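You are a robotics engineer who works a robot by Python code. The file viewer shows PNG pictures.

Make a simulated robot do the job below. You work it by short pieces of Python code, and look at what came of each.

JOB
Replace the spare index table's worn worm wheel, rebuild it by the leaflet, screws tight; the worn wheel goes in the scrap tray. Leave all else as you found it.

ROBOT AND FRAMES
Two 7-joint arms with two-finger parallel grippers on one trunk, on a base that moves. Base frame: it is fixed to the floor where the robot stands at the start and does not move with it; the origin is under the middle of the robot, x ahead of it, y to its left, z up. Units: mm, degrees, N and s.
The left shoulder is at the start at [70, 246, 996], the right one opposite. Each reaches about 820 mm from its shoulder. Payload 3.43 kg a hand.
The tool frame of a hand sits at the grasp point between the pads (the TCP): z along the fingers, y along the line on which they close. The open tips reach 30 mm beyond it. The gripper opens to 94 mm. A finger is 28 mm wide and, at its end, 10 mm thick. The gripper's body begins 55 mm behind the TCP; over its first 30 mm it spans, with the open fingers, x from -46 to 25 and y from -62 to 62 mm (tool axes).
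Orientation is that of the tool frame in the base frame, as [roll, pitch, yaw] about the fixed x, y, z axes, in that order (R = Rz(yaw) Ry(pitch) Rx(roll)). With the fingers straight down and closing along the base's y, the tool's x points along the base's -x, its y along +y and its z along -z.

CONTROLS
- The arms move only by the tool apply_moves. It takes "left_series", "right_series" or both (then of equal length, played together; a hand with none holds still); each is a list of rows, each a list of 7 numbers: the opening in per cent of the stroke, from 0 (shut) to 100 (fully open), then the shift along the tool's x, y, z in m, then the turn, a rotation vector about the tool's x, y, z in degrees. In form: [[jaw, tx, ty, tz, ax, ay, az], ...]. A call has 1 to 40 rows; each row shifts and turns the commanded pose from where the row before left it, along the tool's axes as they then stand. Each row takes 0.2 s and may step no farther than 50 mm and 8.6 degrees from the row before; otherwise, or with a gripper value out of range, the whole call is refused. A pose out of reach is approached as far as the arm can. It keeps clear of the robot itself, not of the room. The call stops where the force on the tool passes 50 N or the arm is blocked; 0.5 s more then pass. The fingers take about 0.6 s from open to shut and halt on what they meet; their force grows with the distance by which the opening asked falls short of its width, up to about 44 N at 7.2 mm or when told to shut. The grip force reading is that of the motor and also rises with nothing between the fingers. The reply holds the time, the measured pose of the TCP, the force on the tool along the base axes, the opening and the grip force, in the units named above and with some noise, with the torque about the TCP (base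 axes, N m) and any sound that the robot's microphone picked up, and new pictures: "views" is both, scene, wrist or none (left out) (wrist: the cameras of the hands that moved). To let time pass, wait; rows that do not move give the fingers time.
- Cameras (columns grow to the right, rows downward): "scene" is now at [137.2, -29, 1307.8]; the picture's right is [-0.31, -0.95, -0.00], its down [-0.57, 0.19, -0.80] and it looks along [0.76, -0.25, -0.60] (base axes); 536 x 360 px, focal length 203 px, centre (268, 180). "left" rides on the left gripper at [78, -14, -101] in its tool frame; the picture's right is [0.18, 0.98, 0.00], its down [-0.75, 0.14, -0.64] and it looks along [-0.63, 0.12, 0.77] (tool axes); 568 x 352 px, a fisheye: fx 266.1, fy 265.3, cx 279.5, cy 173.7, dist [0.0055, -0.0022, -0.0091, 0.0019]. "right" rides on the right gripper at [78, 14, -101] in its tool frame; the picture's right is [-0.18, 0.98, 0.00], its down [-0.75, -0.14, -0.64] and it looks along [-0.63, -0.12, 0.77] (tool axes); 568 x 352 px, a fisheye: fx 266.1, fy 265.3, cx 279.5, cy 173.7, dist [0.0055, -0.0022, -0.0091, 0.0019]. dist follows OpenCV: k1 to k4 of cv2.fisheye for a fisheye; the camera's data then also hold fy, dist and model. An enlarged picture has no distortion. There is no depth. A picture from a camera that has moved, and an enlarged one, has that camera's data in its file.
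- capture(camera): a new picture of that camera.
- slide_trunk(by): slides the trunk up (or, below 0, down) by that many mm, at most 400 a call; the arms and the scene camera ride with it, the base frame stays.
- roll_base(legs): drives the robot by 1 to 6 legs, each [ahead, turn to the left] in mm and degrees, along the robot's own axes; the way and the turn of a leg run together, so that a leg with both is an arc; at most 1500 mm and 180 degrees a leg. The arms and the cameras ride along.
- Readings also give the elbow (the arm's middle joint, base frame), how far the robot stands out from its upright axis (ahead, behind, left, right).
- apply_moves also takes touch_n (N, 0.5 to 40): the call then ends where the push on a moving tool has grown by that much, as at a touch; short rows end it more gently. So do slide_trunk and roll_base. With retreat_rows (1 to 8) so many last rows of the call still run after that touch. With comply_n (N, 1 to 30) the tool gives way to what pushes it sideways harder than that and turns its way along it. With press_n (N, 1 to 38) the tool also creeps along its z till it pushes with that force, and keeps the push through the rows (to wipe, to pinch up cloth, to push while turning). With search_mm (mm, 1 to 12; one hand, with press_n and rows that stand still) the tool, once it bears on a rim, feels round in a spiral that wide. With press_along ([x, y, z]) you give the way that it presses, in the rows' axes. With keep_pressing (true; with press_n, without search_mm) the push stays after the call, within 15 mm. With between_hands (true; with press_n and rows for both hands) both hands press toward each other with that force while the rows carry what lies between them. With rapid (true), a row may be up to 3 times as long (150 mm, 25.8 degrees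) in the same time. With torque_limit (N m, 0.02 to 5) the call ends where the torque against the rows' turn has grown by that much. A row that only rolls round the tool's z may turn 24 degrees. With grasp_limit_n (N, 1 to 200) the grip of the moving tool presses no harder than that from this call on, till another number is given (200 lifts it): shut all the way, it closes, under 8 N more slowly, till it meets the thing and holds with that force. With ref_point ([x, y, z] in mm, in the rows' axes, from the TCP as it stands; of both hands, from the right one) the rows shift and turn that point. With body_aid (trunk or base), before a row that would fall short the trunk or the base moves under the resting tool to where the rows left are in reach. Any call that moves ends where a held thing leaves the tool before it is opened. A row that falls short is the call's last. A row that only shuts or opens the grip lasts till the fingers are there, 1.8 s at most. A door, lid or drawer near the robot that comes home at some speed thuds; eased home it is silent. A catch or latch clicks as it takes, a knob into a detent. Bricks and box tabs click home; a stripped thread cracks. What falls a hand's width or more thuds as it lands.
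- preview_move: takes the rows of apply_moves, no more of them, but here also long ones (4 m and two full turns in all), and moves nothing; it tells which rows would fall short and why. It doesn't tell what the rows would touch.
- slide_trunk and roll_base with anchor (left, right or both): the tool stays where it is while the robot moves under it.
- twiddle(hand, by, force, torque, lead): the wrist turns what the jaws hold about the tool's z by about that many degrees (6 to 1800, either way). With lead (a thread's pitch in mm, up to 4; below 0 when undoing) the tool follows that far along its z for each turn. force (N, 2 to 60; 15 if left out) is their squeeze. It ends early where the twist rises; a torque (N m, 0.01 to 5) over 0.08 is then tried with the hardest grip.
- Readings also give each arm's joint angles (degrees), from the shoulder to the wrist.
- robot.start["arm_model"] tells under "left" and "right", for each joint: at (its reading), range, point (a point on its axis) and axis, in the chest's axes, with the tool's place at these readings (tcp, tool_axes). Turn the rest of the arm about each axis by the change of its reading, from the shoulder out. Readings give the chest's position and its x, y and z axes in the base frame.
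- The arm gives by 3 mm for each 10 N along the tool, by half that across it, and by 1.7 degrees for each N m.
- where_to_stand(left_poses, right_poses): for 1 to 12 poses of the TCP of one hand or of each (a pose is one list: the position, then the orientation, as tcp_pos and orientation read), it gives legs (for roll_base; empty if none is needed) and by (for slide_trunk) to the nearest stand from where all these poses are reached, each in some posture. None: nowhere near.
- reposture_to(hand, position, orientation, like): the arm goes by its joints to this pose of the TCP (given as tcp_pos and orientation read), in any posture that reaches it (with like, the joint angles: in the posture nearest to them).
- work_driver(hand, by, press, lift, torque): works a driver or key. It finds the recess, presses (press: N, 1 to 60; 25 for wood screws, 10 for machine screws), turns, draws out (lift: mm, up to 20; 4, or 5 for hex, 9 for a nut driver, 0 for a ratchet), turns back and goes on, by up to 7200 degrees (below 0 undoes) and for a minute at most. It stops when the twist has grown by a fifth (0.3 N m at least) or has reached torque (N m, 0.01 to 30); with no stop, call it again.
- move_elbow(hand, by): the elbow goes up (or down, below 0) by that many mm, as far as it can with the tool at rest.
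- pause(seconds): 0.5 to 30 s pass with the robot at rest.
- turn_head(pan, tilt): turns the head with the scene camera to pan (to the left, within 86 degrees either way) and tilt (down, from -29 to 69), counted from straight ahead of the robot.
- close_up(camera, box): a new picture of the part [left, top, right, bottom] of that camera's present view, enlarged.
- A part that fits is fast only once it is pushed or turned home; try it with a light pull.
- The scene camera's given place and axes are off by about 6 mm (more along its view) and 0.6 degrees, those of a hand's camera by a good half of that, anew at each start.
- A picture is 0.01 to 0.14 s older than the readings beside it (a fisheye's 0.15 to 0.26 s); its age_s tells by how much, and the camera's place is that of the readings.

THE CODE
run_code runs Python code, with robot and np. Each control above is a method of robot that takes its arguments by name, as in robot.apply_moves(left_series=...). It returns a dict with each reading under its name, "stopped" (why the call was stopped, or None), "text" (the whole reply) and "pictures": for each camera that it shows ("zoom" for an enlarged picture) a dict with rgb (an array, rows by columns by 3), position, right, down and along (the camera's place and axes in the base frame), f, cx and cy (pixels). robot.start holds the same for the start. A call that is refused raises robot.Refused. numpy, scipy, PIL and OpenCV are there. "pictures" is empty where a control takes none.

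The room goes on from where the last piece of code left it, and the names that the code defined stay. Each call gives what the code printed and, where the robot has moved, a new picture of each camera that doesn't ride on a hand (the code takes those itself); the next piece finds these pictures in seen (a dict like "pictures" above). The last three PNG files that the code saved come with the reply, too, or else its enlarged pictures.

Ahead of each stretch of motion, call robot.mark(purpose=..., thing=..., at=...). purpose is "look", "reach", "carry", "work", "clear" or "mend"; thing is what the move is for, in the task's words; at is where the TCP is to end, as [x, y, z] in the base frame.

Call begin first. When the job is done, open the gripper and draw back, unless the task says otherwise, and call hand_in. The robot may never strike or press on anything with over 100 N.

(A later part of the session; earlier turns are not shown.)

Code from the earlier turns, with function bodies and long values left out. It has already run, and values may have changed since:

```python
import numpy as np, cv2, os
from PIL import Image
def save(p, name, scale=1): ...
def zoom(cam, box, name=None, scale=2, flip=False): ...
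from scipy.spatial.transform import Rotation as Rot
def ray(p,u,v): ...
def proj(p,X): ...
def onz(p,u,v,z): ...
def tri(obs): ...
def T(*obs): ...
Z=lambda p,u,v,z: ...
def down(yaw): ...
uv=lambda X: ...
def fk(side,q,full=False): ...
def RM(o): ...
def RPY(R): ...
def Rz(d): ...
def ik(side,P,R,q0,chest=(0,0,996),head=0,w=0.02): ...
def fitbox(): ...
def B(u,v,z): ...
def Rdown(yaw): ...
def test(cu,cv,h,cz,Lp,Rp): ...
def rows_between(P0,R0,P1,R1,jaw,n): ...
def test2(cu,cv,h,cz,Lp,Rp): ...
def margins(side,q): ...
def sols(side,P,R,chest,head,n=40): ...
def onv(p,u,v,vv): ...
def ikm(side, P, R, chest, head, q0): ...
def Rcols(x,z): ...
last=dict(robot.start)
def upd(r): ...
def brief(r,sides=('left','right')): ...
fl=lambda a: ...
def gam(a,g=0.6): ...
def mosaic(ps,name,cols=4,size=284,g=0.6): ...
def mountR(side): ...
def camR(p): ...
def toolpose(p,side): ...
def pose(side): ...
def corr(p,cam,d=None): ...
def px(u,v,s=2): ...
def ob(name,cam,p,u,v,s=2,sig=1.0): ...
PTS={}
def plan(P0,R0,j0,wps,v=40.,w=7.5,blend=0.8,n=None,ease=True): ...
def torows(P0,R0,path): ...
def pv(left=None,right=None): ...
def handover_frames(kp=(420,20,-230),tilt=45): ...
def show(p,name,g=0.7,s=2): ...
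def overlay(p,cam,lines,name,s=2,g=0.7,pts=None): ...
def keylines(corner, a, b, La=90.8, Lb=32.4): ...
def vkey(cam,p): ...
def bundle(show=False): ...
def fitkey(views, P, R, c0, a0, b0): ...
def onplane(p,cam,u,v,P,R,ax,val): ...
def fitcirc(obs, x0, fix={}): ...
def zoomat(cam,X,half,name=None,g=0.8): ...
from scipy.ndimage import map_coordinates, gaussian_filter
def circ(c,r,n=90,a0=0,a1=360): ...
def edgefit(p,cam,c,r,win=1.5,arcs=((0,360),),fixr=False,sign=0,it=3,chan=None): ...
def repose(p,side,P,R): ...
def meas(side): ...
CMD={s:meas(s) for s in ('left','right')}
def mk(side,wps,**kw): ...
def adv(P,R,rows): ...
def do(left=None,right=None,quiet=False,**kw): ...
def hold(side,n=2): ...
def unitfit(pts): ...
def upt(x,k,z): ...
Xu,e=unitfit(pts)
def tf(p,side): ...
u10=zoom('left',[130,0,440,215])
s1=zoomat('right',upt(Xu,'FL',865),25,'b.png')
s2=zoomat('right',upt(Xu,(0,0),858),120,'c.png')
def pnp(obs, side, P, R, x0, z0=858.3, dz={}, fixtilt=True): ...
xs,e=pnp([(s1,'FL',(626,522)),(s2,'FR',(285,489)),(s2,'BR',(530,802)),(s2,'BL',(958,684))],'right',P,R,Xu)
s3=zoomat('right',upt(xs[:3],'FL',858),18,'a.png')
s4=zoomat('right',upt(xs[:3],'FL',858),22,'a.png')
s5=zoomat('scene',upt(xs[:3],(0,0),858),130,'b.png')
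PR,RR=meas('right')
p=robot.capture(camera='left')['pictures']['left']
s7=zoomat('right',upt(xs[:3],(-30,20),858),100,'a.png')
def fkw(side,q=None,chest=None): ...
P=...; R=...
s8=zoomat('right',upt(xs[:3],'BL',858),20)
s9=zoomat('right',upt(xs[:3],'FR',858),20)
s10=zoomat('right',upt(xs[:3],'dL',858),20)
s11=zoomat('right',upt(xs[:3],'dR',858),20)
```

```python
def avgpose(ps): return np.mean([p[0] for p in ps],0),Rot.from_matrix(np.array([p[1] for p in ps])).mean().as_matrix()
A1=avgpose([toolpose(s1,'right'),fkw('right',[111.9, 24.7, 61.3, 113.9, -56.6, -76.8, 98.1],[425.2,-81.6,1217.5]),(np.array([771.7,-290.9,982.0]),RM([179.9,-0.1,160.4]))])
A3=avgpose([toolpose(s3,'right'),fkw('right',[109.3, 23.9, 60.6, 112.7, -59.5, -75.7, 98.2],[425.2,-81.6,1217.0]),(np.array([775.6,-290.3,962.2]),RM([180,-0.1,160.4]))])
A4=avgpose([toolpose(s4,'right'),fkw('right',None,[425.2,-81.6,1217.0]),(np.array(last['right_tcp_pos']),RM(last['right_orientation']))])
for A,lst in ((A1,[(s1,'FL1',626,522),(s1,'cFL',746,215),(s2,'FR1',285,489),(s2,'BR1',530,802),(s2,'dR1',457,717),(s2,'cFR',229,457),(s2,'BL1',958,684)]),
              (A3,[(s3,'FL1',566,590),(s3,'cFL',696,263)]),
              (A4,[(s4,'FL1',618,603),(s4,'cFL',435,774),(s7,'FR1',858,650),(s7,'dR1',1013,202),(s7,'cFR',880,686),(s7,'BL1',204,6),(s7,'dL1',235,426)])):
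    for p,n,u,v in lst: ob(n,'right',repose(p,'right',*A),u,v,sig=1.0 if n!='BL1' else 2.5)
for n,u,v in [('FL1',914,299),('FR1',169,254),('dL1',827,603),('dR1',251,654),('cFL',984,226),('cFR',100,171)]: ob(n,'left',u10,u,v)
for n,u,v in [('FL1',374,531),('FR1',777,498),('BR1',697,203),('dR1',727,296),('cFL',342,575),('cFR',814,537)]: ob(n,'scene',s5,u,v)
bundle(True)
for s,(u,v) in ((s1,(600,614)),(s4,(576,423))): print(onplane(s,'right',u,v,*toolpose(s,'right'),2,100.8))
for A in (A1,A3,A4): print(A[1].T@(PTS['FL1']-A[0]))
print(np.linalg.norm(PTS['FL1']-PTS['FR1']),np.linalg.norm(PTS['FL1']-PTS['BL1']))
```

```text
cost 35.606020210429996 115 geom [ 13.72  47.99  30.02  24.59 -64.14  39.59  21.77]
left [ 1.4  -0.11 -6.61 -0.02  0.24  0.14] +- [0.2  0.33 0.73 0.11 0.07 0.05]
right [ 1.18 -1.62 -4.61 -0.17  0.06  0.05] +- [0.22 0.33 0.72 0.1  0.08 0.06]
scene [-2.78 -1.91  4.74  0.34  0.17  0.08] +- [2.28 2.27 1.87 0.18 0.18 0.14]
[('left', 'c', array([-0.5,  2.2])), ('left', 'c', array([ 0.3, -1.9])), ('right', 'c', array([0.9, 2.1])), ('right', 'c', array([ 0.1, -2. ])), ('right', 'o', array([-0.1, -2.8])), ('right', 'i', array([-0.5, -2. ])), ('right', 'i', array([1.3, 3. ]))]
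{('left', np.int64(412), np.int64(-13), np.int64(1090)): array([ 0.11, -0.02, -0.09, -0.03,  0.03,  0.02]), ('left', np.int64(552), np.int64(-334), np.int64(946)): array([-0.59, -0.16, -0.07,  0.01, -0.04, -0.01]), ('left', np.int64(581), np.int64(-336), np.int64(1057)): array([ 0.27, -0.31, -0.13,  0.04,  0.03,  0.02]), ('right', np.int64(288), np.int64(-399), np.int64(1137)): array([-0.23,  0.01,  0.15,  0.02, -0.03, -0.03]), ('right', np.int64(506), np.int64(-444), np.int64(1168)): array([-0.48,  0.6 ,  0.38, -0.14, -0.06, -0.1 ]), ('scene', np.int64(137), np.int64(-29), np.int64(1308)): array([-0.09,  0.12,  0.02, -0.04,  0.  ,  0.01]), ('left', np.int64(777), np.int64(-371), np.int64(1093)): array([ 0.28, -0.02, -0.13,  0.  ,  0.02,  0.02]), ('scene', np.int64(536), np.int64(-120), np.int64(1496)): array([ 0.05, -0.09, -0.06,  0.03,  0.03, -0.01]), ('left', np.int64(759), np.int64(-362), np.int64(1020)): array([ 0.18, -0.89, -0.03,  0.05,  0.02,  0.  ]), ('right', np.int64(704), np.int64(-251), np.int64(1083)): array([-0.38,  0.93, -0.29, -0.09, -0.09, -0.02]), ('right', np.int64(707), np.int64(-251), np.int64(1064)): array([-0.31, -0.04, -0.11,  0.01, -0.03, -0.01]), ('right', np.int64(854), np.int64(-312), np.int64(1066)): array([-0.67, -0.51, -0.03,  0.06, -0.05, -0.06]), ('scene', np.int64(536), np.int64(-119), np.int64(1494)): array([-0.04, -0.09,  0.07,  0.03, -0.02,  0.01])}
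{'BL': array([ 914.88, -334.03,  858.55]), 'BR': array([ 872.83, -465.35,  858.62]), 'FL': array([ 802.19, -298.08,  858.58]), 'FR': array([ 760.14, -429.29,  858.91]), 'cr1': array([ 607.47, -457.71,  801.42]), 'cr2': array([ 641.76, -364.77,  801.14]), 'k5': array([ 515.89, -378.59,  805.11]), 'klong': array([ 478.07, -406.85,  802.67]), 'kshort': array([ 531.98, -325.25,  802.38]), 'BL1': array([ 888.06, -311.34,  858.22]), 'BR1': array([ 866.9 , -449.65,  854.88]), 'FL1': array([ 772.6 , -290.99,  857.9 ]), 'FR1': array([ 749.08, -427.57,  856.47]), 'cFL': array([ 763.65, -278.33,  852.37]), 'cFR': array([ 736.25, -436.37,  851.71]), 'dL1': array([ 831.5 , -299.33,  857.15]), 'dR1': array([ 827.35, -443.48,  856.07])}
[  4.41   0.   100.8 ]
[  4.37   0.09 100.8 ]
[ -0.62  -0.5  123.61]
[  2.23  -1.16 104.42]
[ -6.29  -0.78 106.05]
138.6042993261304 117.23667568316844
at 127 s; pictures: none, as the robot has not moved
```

```python
for z in (-55,-65,-75,-85,-95,-105): print(z,[onplane(s5,'scene',u,v,*A4,2,z).round(0) for u,v in [(447,422),(570,398),(470,357),(588,337),(300,375),(665,320),(330,272),(690,235)]])
zg=zoom('scene',[285,105,345,200]); show(zg,'a.png')
```

```text
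-55 [array([-42., -12., -55.]), array([-41.,  21., -55.]), array([-25.,  -1., -55.]), array([-25.,  31., -55.]), array([-22., -46., -55.]), array([-23.,  52., -55.]), array([  7., -31., -55.]), array([  0.,  67., -55.])]
-65 [array([-46., -15., -65.]), array([-45.,  17., -65.]), array([-30.,  -4., -65.]), array([-29.,  27., -65.]), array([-27., -48., -65.]), array([-28.,  48., -65.]), array([  1., -34., -65.]), array([ -5.,  62., -65.])]
-75 [array([-51., -18., -75.]), array([-50.,  14., -75.]), array([-34.,  -8., -75.]), array([-34.,  23., -75.]), array([-32., -50., -75.]), array([-33.,  44., -75.]), array([ -4., -36., -75.]), array([-10.,  58., -75.])]
-85 [array([-55., -21., -85.]), array([-54.,  10., -85.]), array([-39., -11., -85.]), array([-39.,  19., -85.]), array([-36., -53., -85.]), array([-38.,  39., -85.]), array([-10., -39., -85.]), array([-15.,  53., -85.])]
-95 [array([-59., -24., -95.]), array([-59.,   6., -95.]), array([-44., -14., -95.]), array([-44.,  15., -95.]), array([-41., -55., -95.]), array([-42.,  35., -95.]), array([-15., -41., -95.]), array([-21.,  49., -95.])]
-105 [array([ -64.,  -27., -105.]), array([ -63.,    3., -105.]), array([ -49.,  -17., -105.]), array([ -48.,   12., -105.]), array([ -46.,  -57., -105.]), array([ -47.,   31., -105.]), array([ -20.,  -44., -105.]), array([ -26.,   44., -105.])]
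at 127 s; pictures: a.png
```

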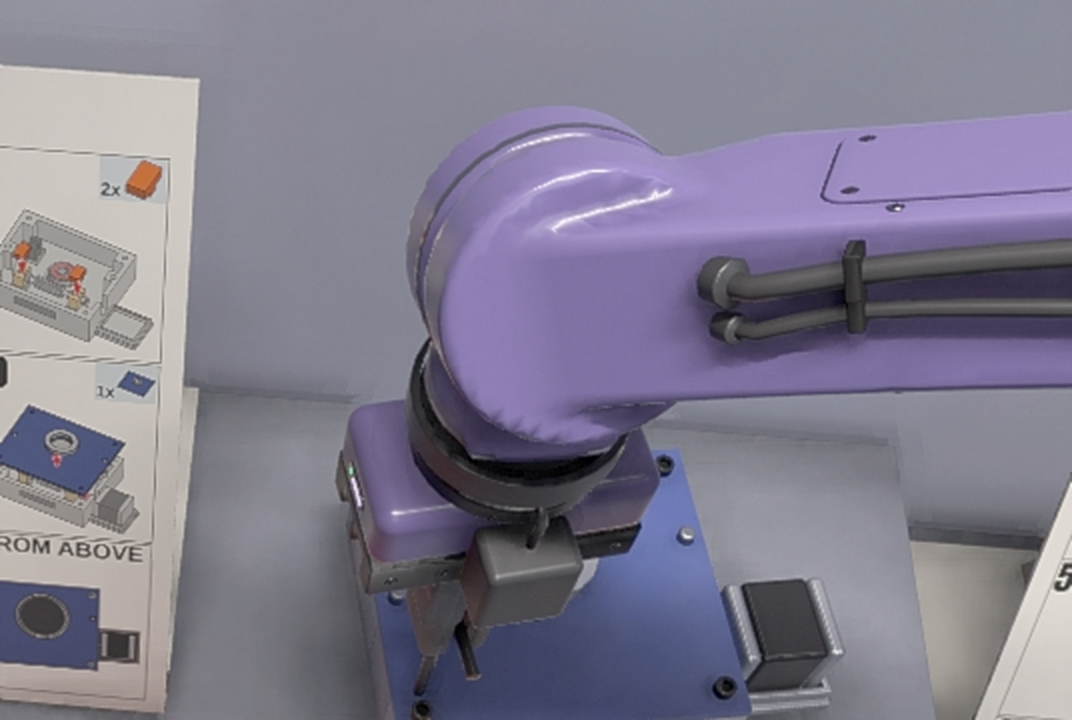

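```python
def rect(p,cam,C,half=7,res=40,g=0.45,yaw=0):
    # top-down view round point C; picture up = direction yaw (base), picture left = yaw+90
    n=int(2*half*res); a=(np.arange(n)+0.5)/res-half; gx,gy=np.meshgrid(a,a)
    e1=Rz(yaw)[:,0];e2=Rz(yaw)[:,1]
    X=np.array(C)+(-gy.ravel())[:,None]*e1+(-gx.ravel())[:,None]*e2
    q=proj(corr(p,cam),X).astype(np.float32).reshape(n,n,2)
    im=cv2.remap(p['rgb'],q[...,0],q[...,1],cv2.INTER_CUBIC); return gam(im,g) if g else im
def hexangle(p,cam,C,depth=3.5,show_=False):
    # fit floor hexagon (lighter) against walls (darker) on the far side
    pc=corr(p,cam); g=gaussian_filter(p['rgb'].astype(float).mean(2),0.7); away=np.array(C)[:2]-pc['position'][:2]; a0=np.arctan2(away[1],away[0]); best=[]
    for dep in np.arange(2.5,4.6,0.25):
      for ap in (2.55,2.65,2.75):
        for th in np.arange(0,60,1.):
            t=a0+np.radians(np.linspace(-70,70,57)); rr=ap/np.cos((t-np.radians(th))%(np.pi/3)-np.pi/6); v=[]
            for dr in (-0.2,0.2):
                X=np.stack([C[0]+(rr+dr)*np.cos(t),C[1]+(rr+dr)*np.sin(t),np.full(len(t),C[2]-dep)],1); q=proj(pc,X); v.append(map_coordinates(g,[q[:,1],q[:,0]],order=1))
            best.append(((v[0]-v[1]).mean(),th,dep,ap))
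    return max(best)
s1r=repose(s1,'right',*A1); C=onz(corr(s1r,'right'),*px(626,522),857.9)
print(C,hexangle(s1r,'right',C))
cFR=onz(corr(repose(s7,'right',*A4),'right'),*px(858,650),857.5)
Image.fromarray(np.hstack([rect(s1r,'right',C),rect(s1r,'right',C-[0,0,3.5])])).save('a.png')
```

```text
[ 771.94 -289.69  857.9 ] (np.float64(11.585194818967835), np.float64(51.0), np.float64(3.25), 2.55)
at 127 s; pictures: a.png
```

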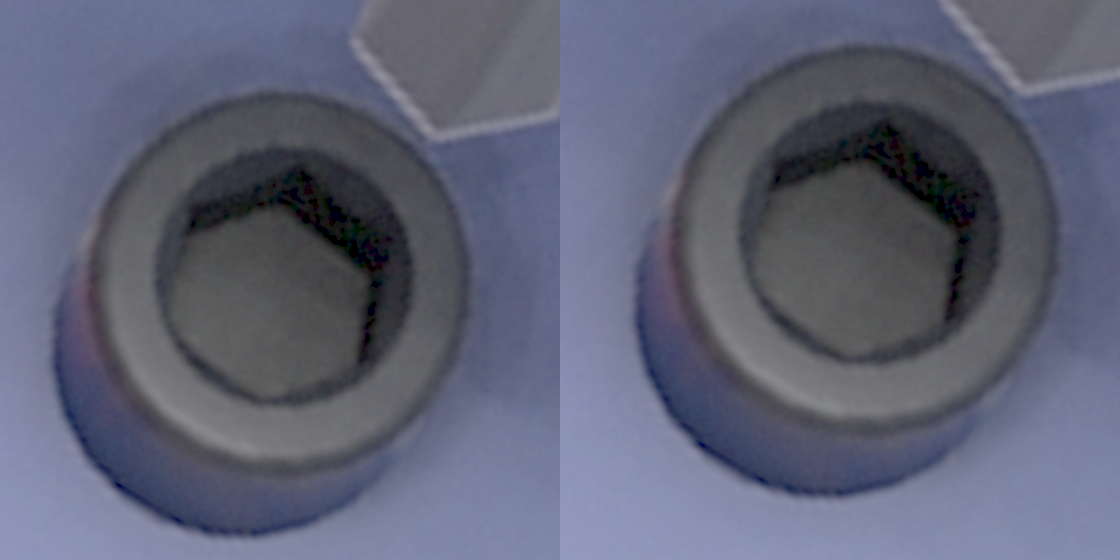

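```python
TIP=np.array([1.5,0.05,100.8])
def Rdir(a): return Rdown(a-180)      # tool down, tool x along base direction a
def dirof(R): return np.degrees(np.arctan2(R[1,0],R[0,0]))
def tippath(T0,a0,T1,a1,n,ease=True):
    out=[]
    for k in range(1,n+1):
        s=k/n
        if ease and n>=4:
            w=np.minimum(1,np.minimum(np.arange(1,n+1),np.arange(n,0,-1))/2.); s=w[:k].sum()/w.sum()
        R=Rdir(a0+(a1-a0)*s); out.append((T0+(T1-T0)*s-R@TIP,R,0))
    return out
def nroll(a): return max(int(np.ceil(abs(a)/23.5))+1,2)
CMD['right']=A4; P,R=A4
S_FL=P+R@np.array([-6.3,-0.8,106.05])
path=tippath(P+R@TIP,355.3,S_FL+[0,0,4.5],111,nroll(245))
rows=torows(P,R,path); print(np.round(rows[:3],4))
robot.mark(purpose='mend',thing='front left screw',at=fl(path[-1][0]))
try:
    r=do(right=rows)
except robot.Refused as e: print(e)
```

```text
[[ 0.    0.    0.    0.    0.38 -0.27 11.09]
 [ 0.   -0.   -0.    0.    0.   -0.   22.21]
 [ 0.   -0.   -0.    0.   -0.   -0.   22.21]]
t=129.8 stopped=None
 right: P=[773.4, -291.7, 962.9] O=[179.9, 0.0, 111.1] F=[-1.0, 0.2, 0.1] T=[0.02, 0.02, 0.01] w=4.3 gf=44.1 q=[143.9, -12.9, 28.0, 113.0, -4.5, -34.9, 94.7]
 {"right joints allow a turn about the tool's z of": [10.0, -330.0], 'robot x, y, heading': [421.9, -83.3, -24.9], 'chest position': [425.2, -81.2, 1217.3]}
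   right cmd [ 773.1 -292.4  963.2] [180.   0. 111.] meas-cmd [ 0.6  0.8 -0.2] [ 0.06 -0.08  0.06]
at 130 s; pictures: scene
```

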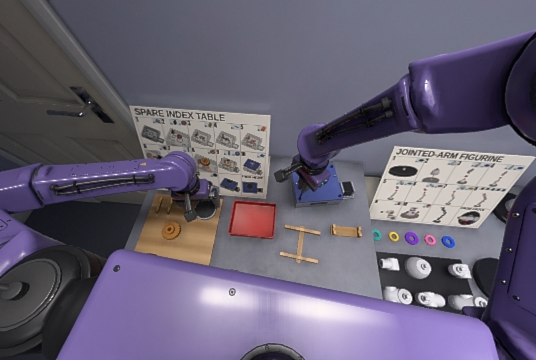

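```python
print(last['right_elbow'])
def jac(side,q):
    P,R,pts,axs=fk(side,q,True); return np.array([np.r_[np.cross(a,P-p),a*200] for p,a in zip(pts,axs)]).T
def nullv(side,q): return np.linalg.svd(jac(side,q))[2][-1]
ch=np.array(last['chest position']); H=last['robot x, y, heading'][2]
for k in ('FL','BR'):
    P=upt(xs[:3],k,963); q,e=ik('right',P,Rdir(160),[125,0,45,110,-30,-55,70],ch,H); print(k)
    n0=None
    for i in range(12):
        n=nullv('right',q); n=-n if n[0]>0 else n
        print(q.round(),uv(Rz(H)@fk('right',q,True)[2][3]+ch).round(),n[6].round(2))
        q,e=ik('right',P,Rdir(160),q+n*18,ch,H,w=0.01)
```

```text
[585.2, -341.0, 1428.4]
FL
[133.   3.  38. 113. -37. -46.  75.] [ 702. -200. 1400.] 0.53
[128.  10.  43. 113. -46. -53.  84.] [ 714. -232. 1377.] 0.45
[121.  16.  50. 113. -53. -62.  91.] [ 724. -263. 1346.] 0.37
[113.  22.  57. 113. -58. -72.  97.] [ 730. -289. 1310.] 0.3
[104.  26.  66. 113. -62. -82. 102.] [ 733. -309. 1269.] 0.25
[ 94.  29.  76. 113. -64. -92. 106.] [ 731. -322. 1228.] 0.22
[  84.   31.   85.  113.  -66. -103.  110.] [ 726. -327. 1186.] 0.21
[  74.   31.   95.  113.  -67. -113.  113.] [ 719. -326. 1146.] 0.21
[  64.   29.  105.  113.  -67. -124.  117.] [ 708. -319. 1107.] 0.23
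[  55.   27.  113.  113.  -67. -135.  122.] [ 695. -306. 1071.] 0.27
[  47.   23.  121.  113.  -64. -148.  127.] [ 681. -289. 1040.] 0.35
[  41.   19.  127.  113.  -60. -160.  134.] [ 668. -272. 1018.] 0.46
BR
[120.  17.  35.  86. -33. -63.  53.] [ 726. -271. 1336.] 0.41
[114.  23.  44.  86. -42. -70.  60.] [ 726. -297. 1312.] 0.35
[108.  28.  55.  86. -49. -77.  66.] [ 725. -318. 1283.] 0.3
[100.  32.  66.  86. -55. -85.  71.] [ 722. -333. 1252.] 0.25
[ 92.  34.  77.  86. -60. -94.  75.] [ 719. -342. 1219.] 0.21
[  83.   35.   89.   86.  -64. -102.   78.] [ 715. -345. 1186.] 0.19
[  74.   34.  101.   86.  -67. -111.   82.] [ 711. -342. 1153.] 0.17
[  66.   32.  113.   86.  -70. -120.   85.] [ 705. -333. 1121.] 0.17
[  58.   28.  124.   86.  -73. -130.   88.] [ 699. -318. 1089.] 0.17
[  51.   23.  135.   86.  -75. -141.   91.] [ 693. -296. 1060.] 0.19
[  45.   17.  145.   86.  -77. -152.   95.] [ 686. -268. 1036.] 0.23
[  45.   17.  145.   86.  -77. -153.   95.] [ 686. -267. 1035.] 0.23
at 130 s; pictures: none, as the robot has not moved
```

```python
r=upd(robot.move_elbow(hand='right',by=-215)); brief(r,['right']); print(r['right_elbow'])
def best(side):
    Pm,Rm=meas(side); return Pm,Rm
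print(meas('right')[0],CMD['right'][0])
s12=zoomat('right',S_FL,18,'a.png',g=0.55)
```

```text
t=131.8 stopped=None
 right: P=[773.4, -290.7, 963.3] O=[179.9, 0.0, 111.1] F=[0.4, 0.0, -0.5] T=[0.03, -0.02, 0.01] w=4.3 gf=43.9 q=[91.2, 30.5, 78.3, 113.1, -64.9, -95.0, 155.8]
 {'robot x, y, heading': [421.9, -83.3, -24.9], 'chest position': [425.1, -81.7, 1216.7]}
[572.7, -557.9, 1217.6]
[ 773.61 -291.36  963.1 ] [ 773.08 -292.39  963.2 ]
at 132 s; pictures: scene, a.png
```

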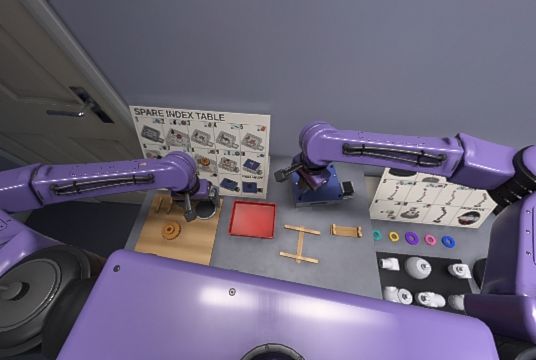

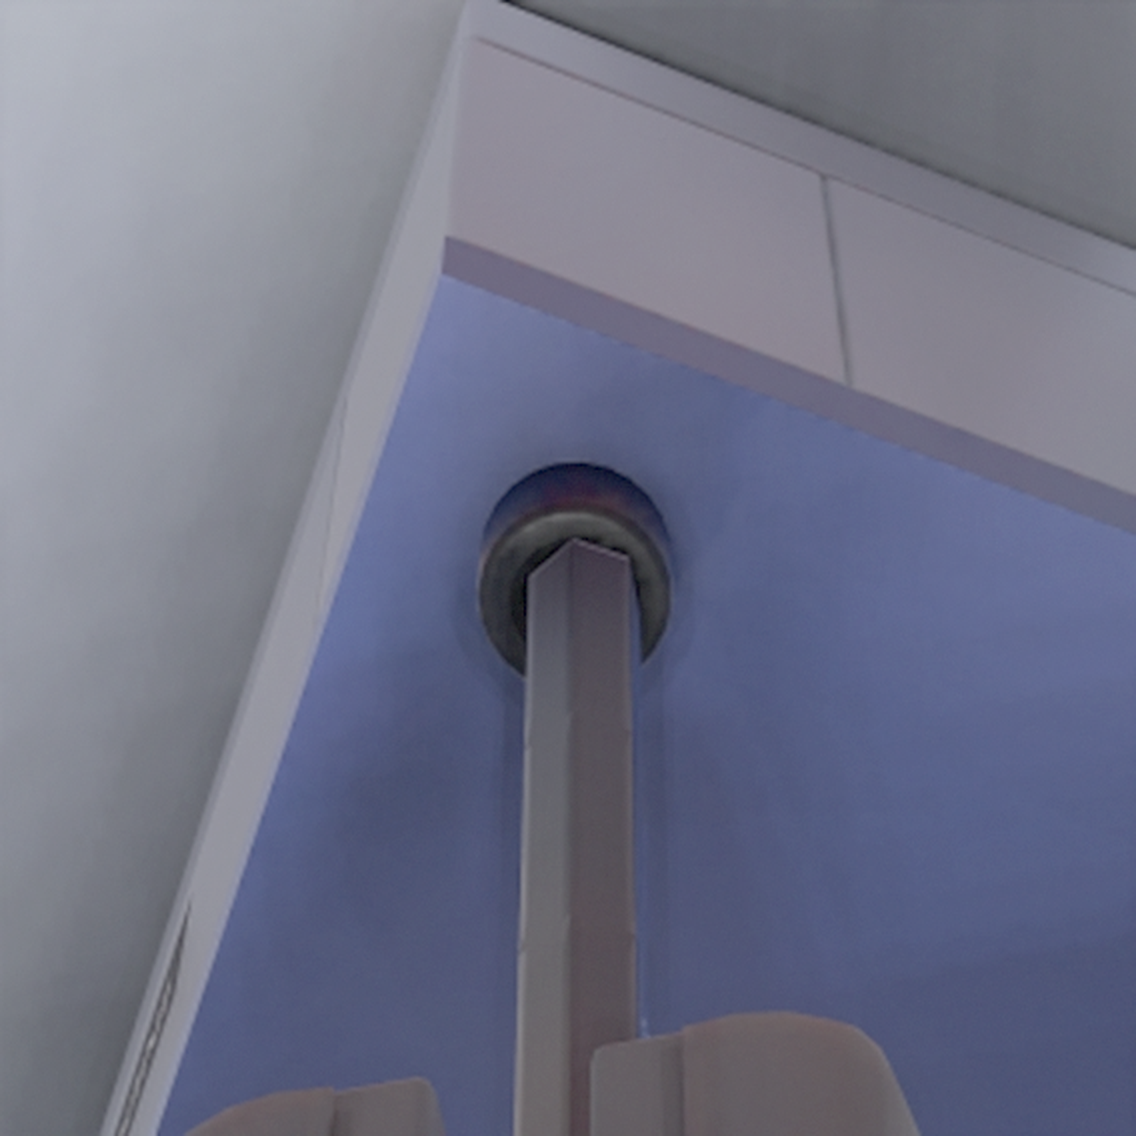

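```python
def headfit(p,depth,c0=(-1.5,0),span=2.5,r=4.75,name=None):
    # hand frame (X ahead, Y left, Z up). returns offset of the head's top centre from the key tip, in tool axes
    pc=corr(tf(p,'right'),'right'); g=gaussian_filter(p['rgb'].astype(float),(0.7,0.7,0))
    t=np.radians(np.r_[np.arange(55,300,4.)]); ct,st=np.cos(t),np.sin(t)
    def score(c,r):
        v=[]
        for dr in (-0.22,0.22):
            q=proj(pc,np.stack([c[0]+(r+dr)*ct,c[1]+(r+dr)*st,np.full(len(t),-depth)],1))
            v.append(np.stack([map_coordinates(g[...,i],[q[:,1],q[:,0]],order=1) for i in range(3)],1))
        d=v[1]-v[0]; near=np.cos(t-np.radians(170))>0.45
        s=np.where(near,-(d[:,1]),d[:,2]); return np.mean(np.sign(s)*np.sqrt(np.abs(s)))
    c=np.array(c0,float)
    for sp,stp in ((span,0.25),(0.3,0.05)):
        grid=[(score(c+[dx,dy],r),dx,dy) for dx in np.arange(-sp,sp+1e-6,stp) for dy in np.arange(-sp,sp+1e-6,stp)]
        b=max(grid); c=c+b[1:]
    if name: overlay(tf(p,'right'),'right',[circ([c[0],c[1],-depth],r),circ([c[0],c[1],-depth],3.2)],name,g=0.55)
    return np.array([-c[0],c[1]])-TIP[:2],round(b[0],2)
print(headfit(s12,105.3,name='a.png'),headfit(s3,104.4,name='b.png'),headfit(s1,123.6,name='c.png'))
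print(onplane(s12,'right',575,598,*toolpose(s12,'right'),2,105.3)-TIP)
```

```text
(array([-1.65, -1.05]), np.float64(4.5)) (array([ 0.2 , -0.95]), np.float64(4.36)) (array([-1.35,  0.35]), np.float64(4.86))
[-1.31 -0.95  4.5 ]
at 132 s; pictures: a.png, b.png, c.png
```

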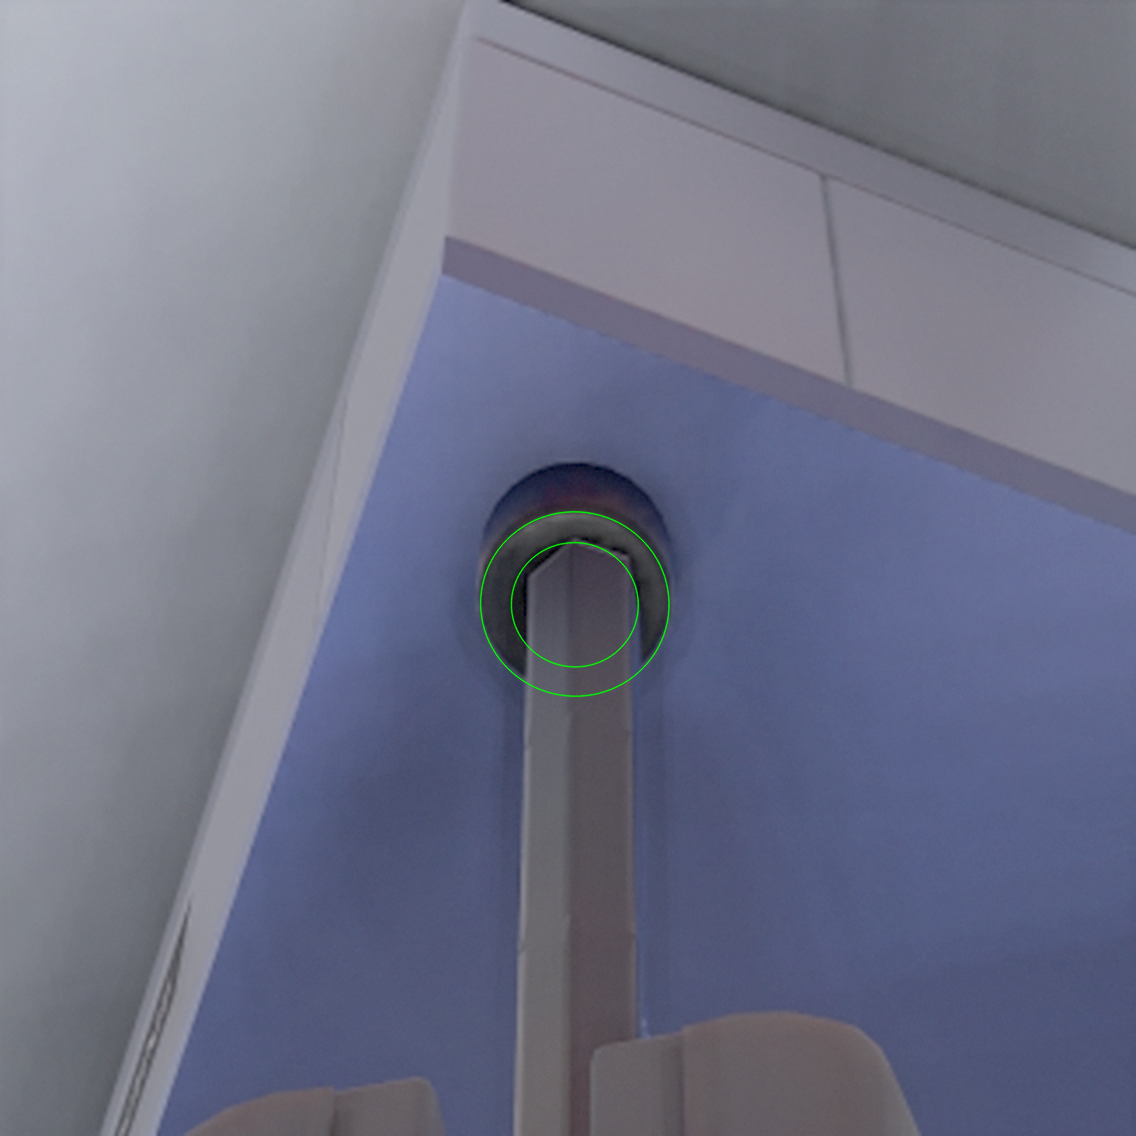

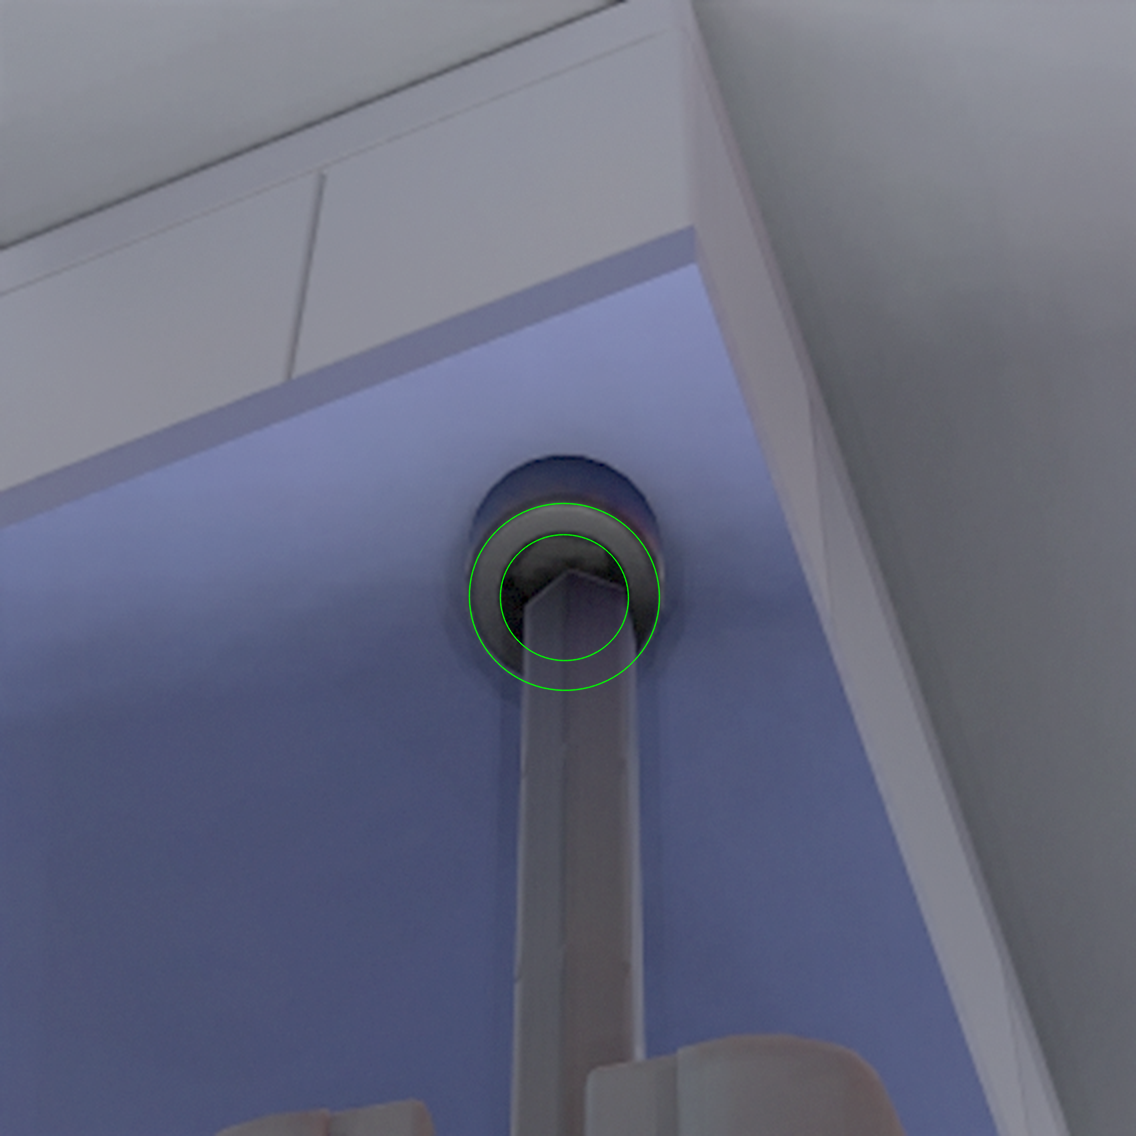

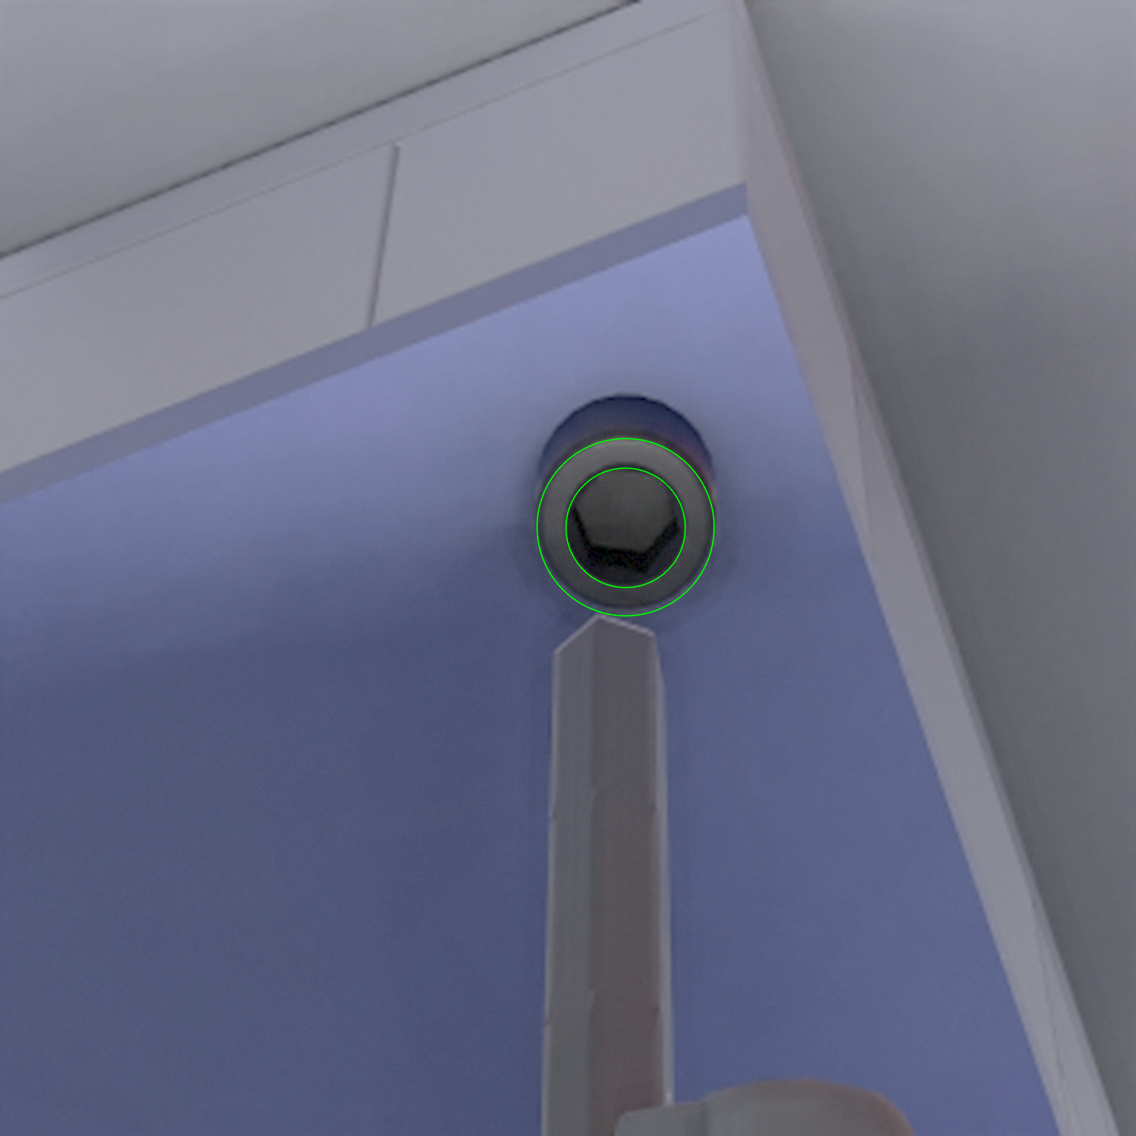

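```python
robot.mark(purpose='work',thing='front left screw',at=fl(CMD['right'][0]-[0,0,9]))
r=do(right=[[0,-0.00145,-0.001,0.001,0,0,0],[0,0,0,0.0015,0,0,0],[0,0,0,0.002,0,0,0],[0,0,0,0.002,0,0,0],[0,0,0,0.002,0,0,0],[0,0,0,0,0,0,0],[0,0,0,0,0,0,0]])
def zs_(cam='right'): return zoom('right',[262,58,302,102])
s13=zs_(); print(headfit(s13,99,name='a.png'))
```

```text
t=133.2 stopped=None
 right: P=[772.5, -292.9, 961.9] O=[179.7, 0.4, 111.1] F=[-0.2, -1.3, 16.9] T=[-0.1, -0.04, -0.01] w=4.3 gf=44.6 q=[91.4, 30.6, 77.8, 113.3, -65.6, -94.4, 155.6]
 {"right joints allow a turn about the tool's z of": [20.0, -350.0], 'robot x, y, heading': [421.9, -83.3, -24.9], 'chest position': [424.2, -80.2, 1216.4]}{'left_mean force': [0.02, -0.19, 0.19], 'right_mean force': [0.28, -1.53, 16.93]}
   right cmd [ 772.7 -294.1  954.7] [180.   0. 111.] meas-cmd [0.1 1.3 7.5] [-0.19 -0.43  0.07] 
(array([ 2.3, -0.4]), np.float64(4.02))
at 133 s; pictures: scene, a.png
```

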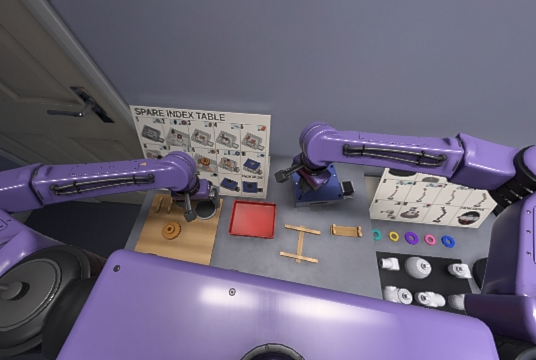

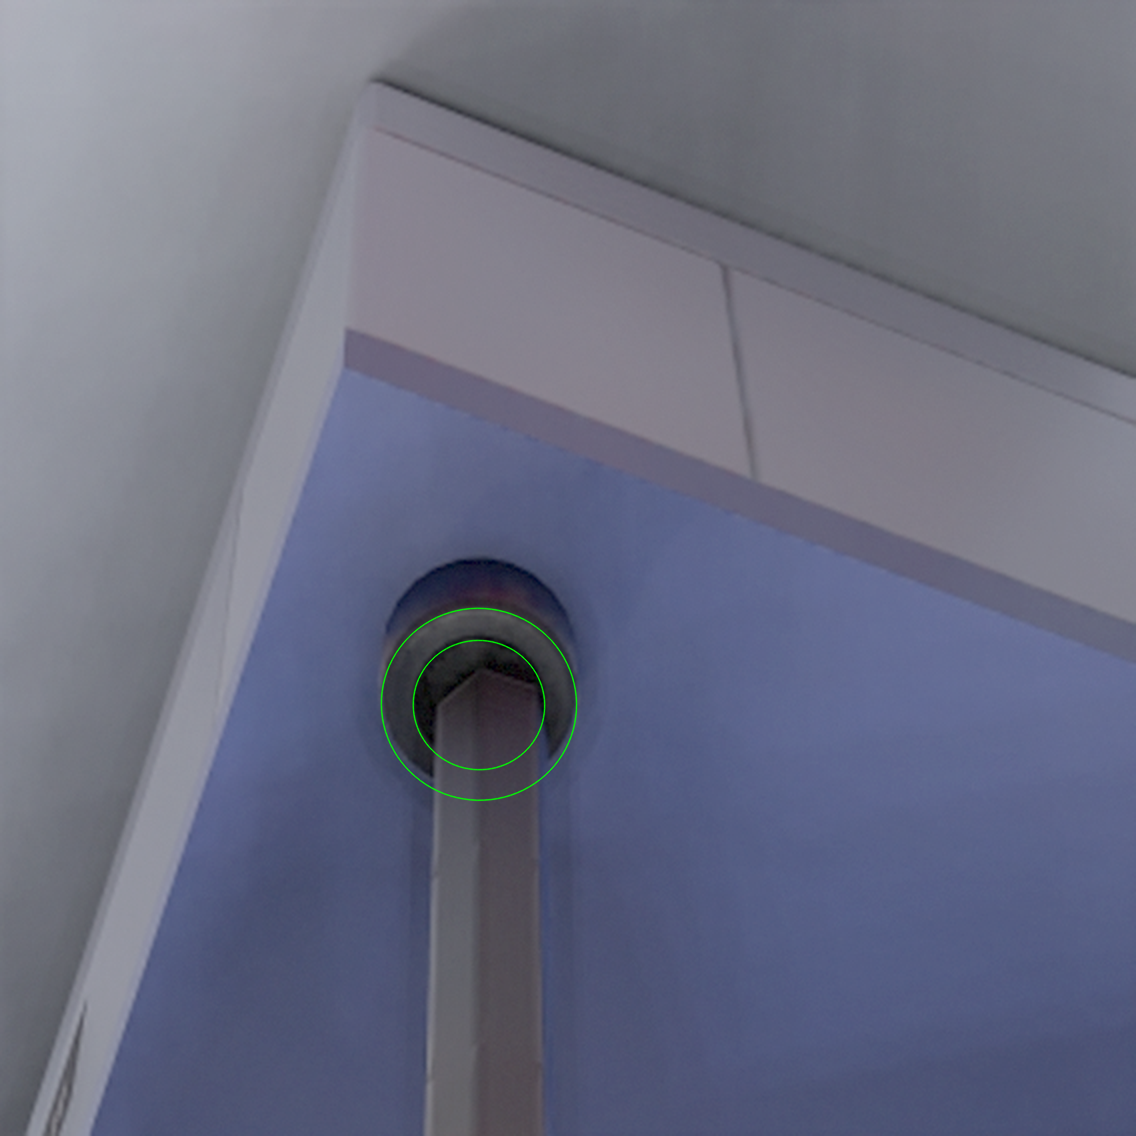

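```python
s14=zoomat('scene',S_FL+[0,0,10],30,'a.png',g=0.6)
s15=zoomat('right',upt(xs[:3],(-20,10),858),110,'b.png')
pz=zoom('left',[0,20,12,250]); show(pz,'c.png'); print(pz['f'],proj(corr(pz,'left'),S_FL))
```

```text
213.4 [-112.85  327.45]
at 133 s; pictures: a.png, b.png, c.png
```

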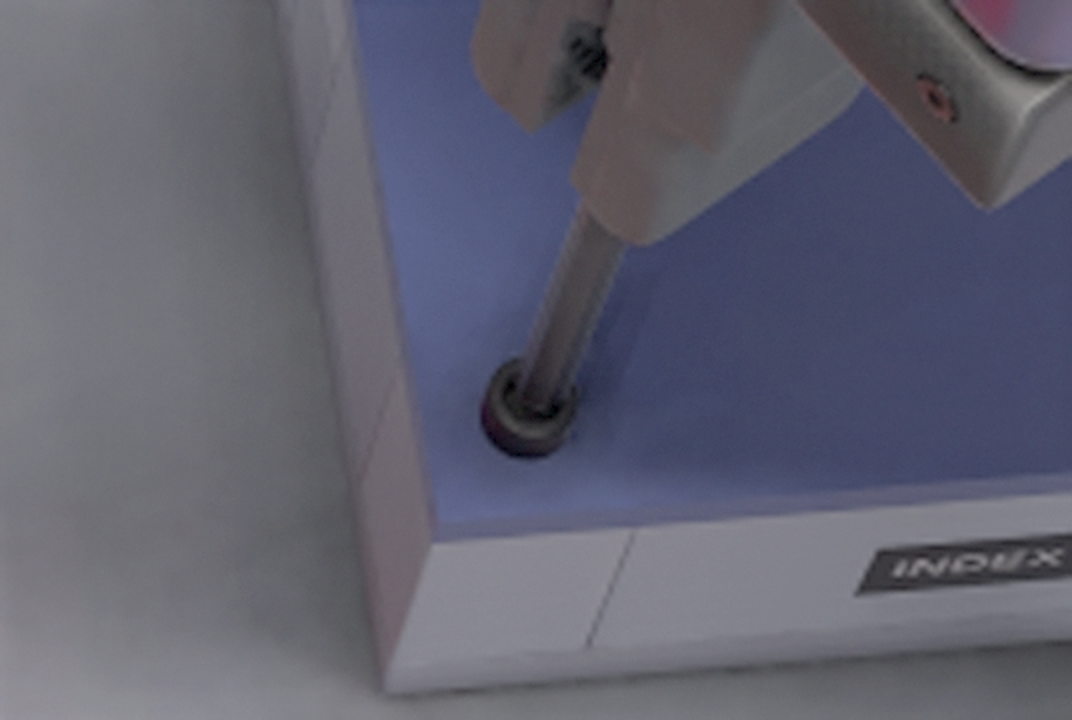

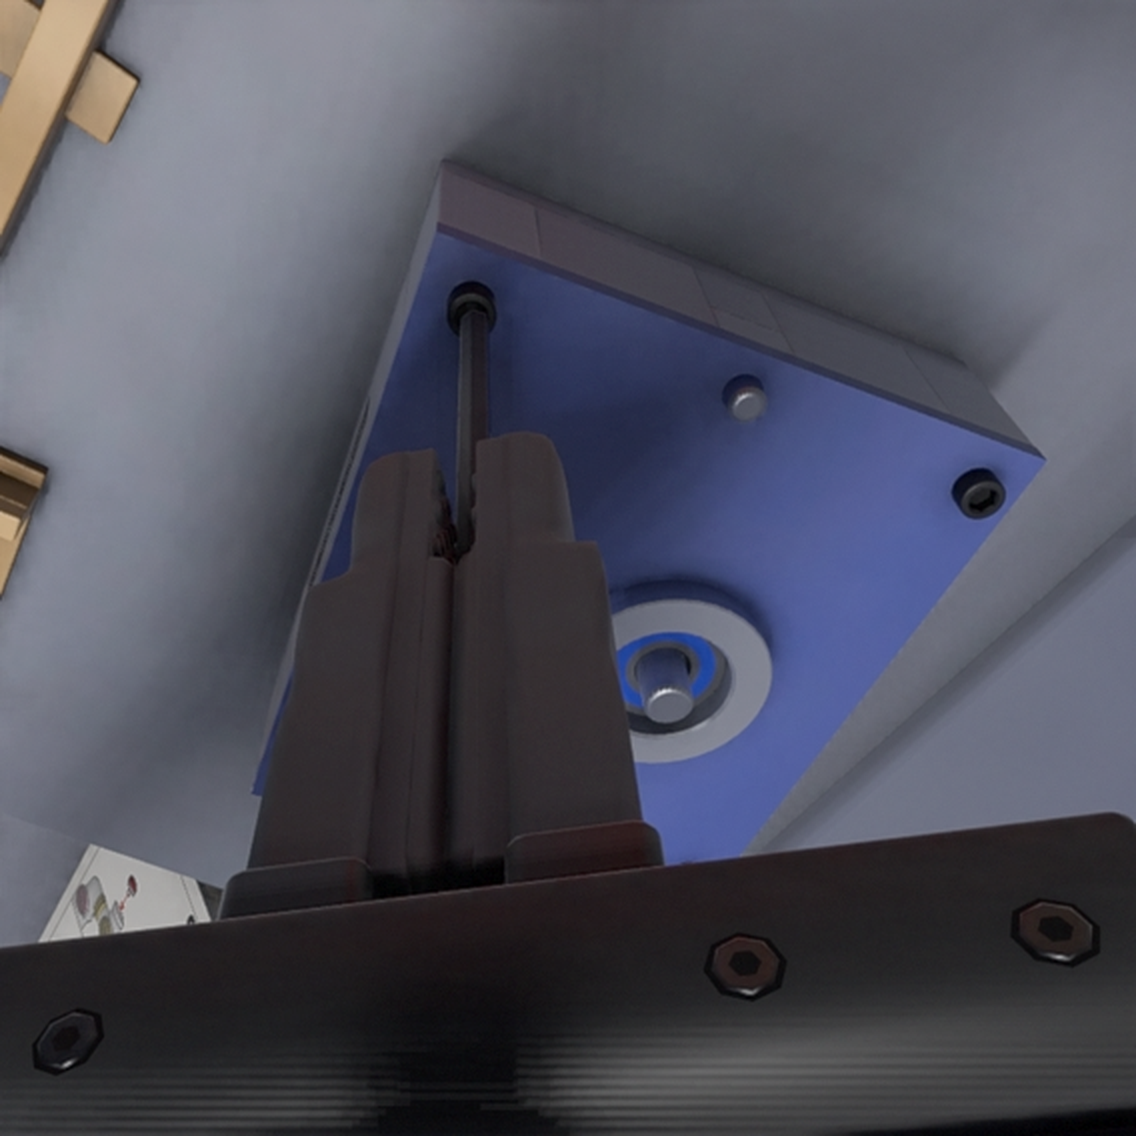

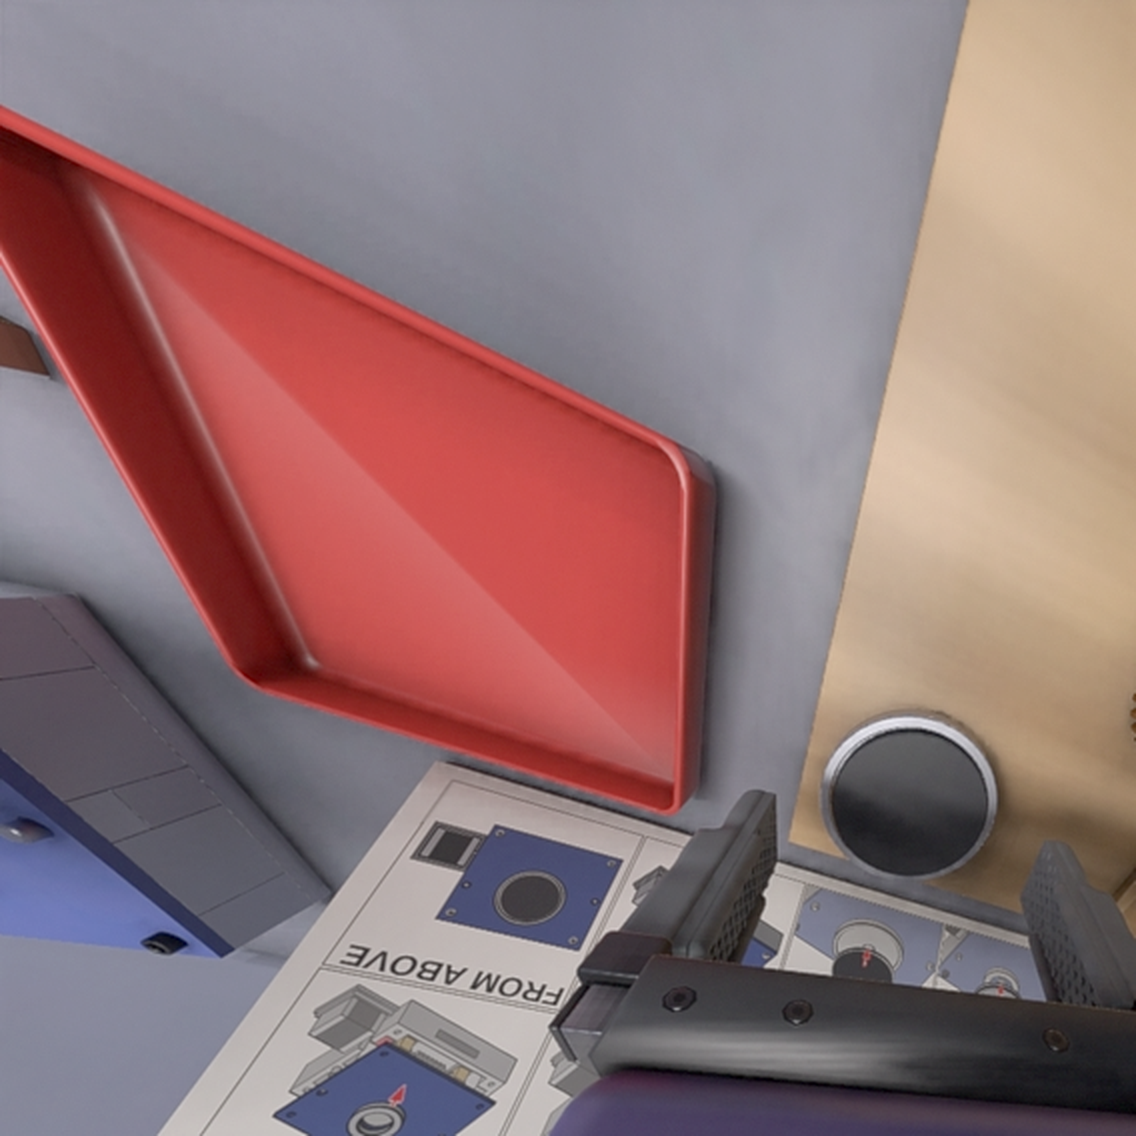

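```python
P,R=meas('right'); print(pnp([(s15,'FL',(471,308)),(s15,'BL',(980,496))],'right',P,R,Xu),P)
r=do(right=[[0,0,0,-0.004,0,0,0],[0,0,0,-0.0035,0,0,0],[0,0.0015,-0.00055,0,0,0,0],[0,0,0,0.0015,0,0,0],[0,0,0,0.002,0,0,0],[0,0,0,0.002,0,0,0],[0,0,0,0,0,0,0],[0,0,0,0,0,0,0]])
s13=zs_(); print(headfit(s13,100.8,name='a.png'))
```

```text
(array([ 817.35, -368.04,  -10.29,  858.12]), array([-0., -0., -0.,  0.])) [ 772.71 -292.8   962.24]
t=134.9 stopped=None
 right: P=[773.1, -293.1, 959.3] O=[179.8, 0.3, 110.9] F=[1.4, 0.7, 3.1] T=[-0.08, -0.14, 0.04] w=4.3 gf=43.8 q=[91.5, 30.5, 77.2, 113.5, -65.9, -93.7, 155.6]
 {"right joints allow a turn about the tool's z of": [20.0, -350.0], 'robot x, y, heading': [421.9, -83.3, -24.9], 'chest position': [426.2, -81.4, 1217.8]}{'left_mean force': [0.28, 0.04, -0.11], 'right_mean force': [1.29, -0.48, 3.32]}
   right cmd [ 771.6 -292.9  956.7] [180.   0. 111.] meas-cmd [1.  0.1 2.6] [-0.09 -0.32 -0.05] 
(array([-1.15, -0.15]), np.float64(4.17))
at 135 s; pictures: scene, a.png
```

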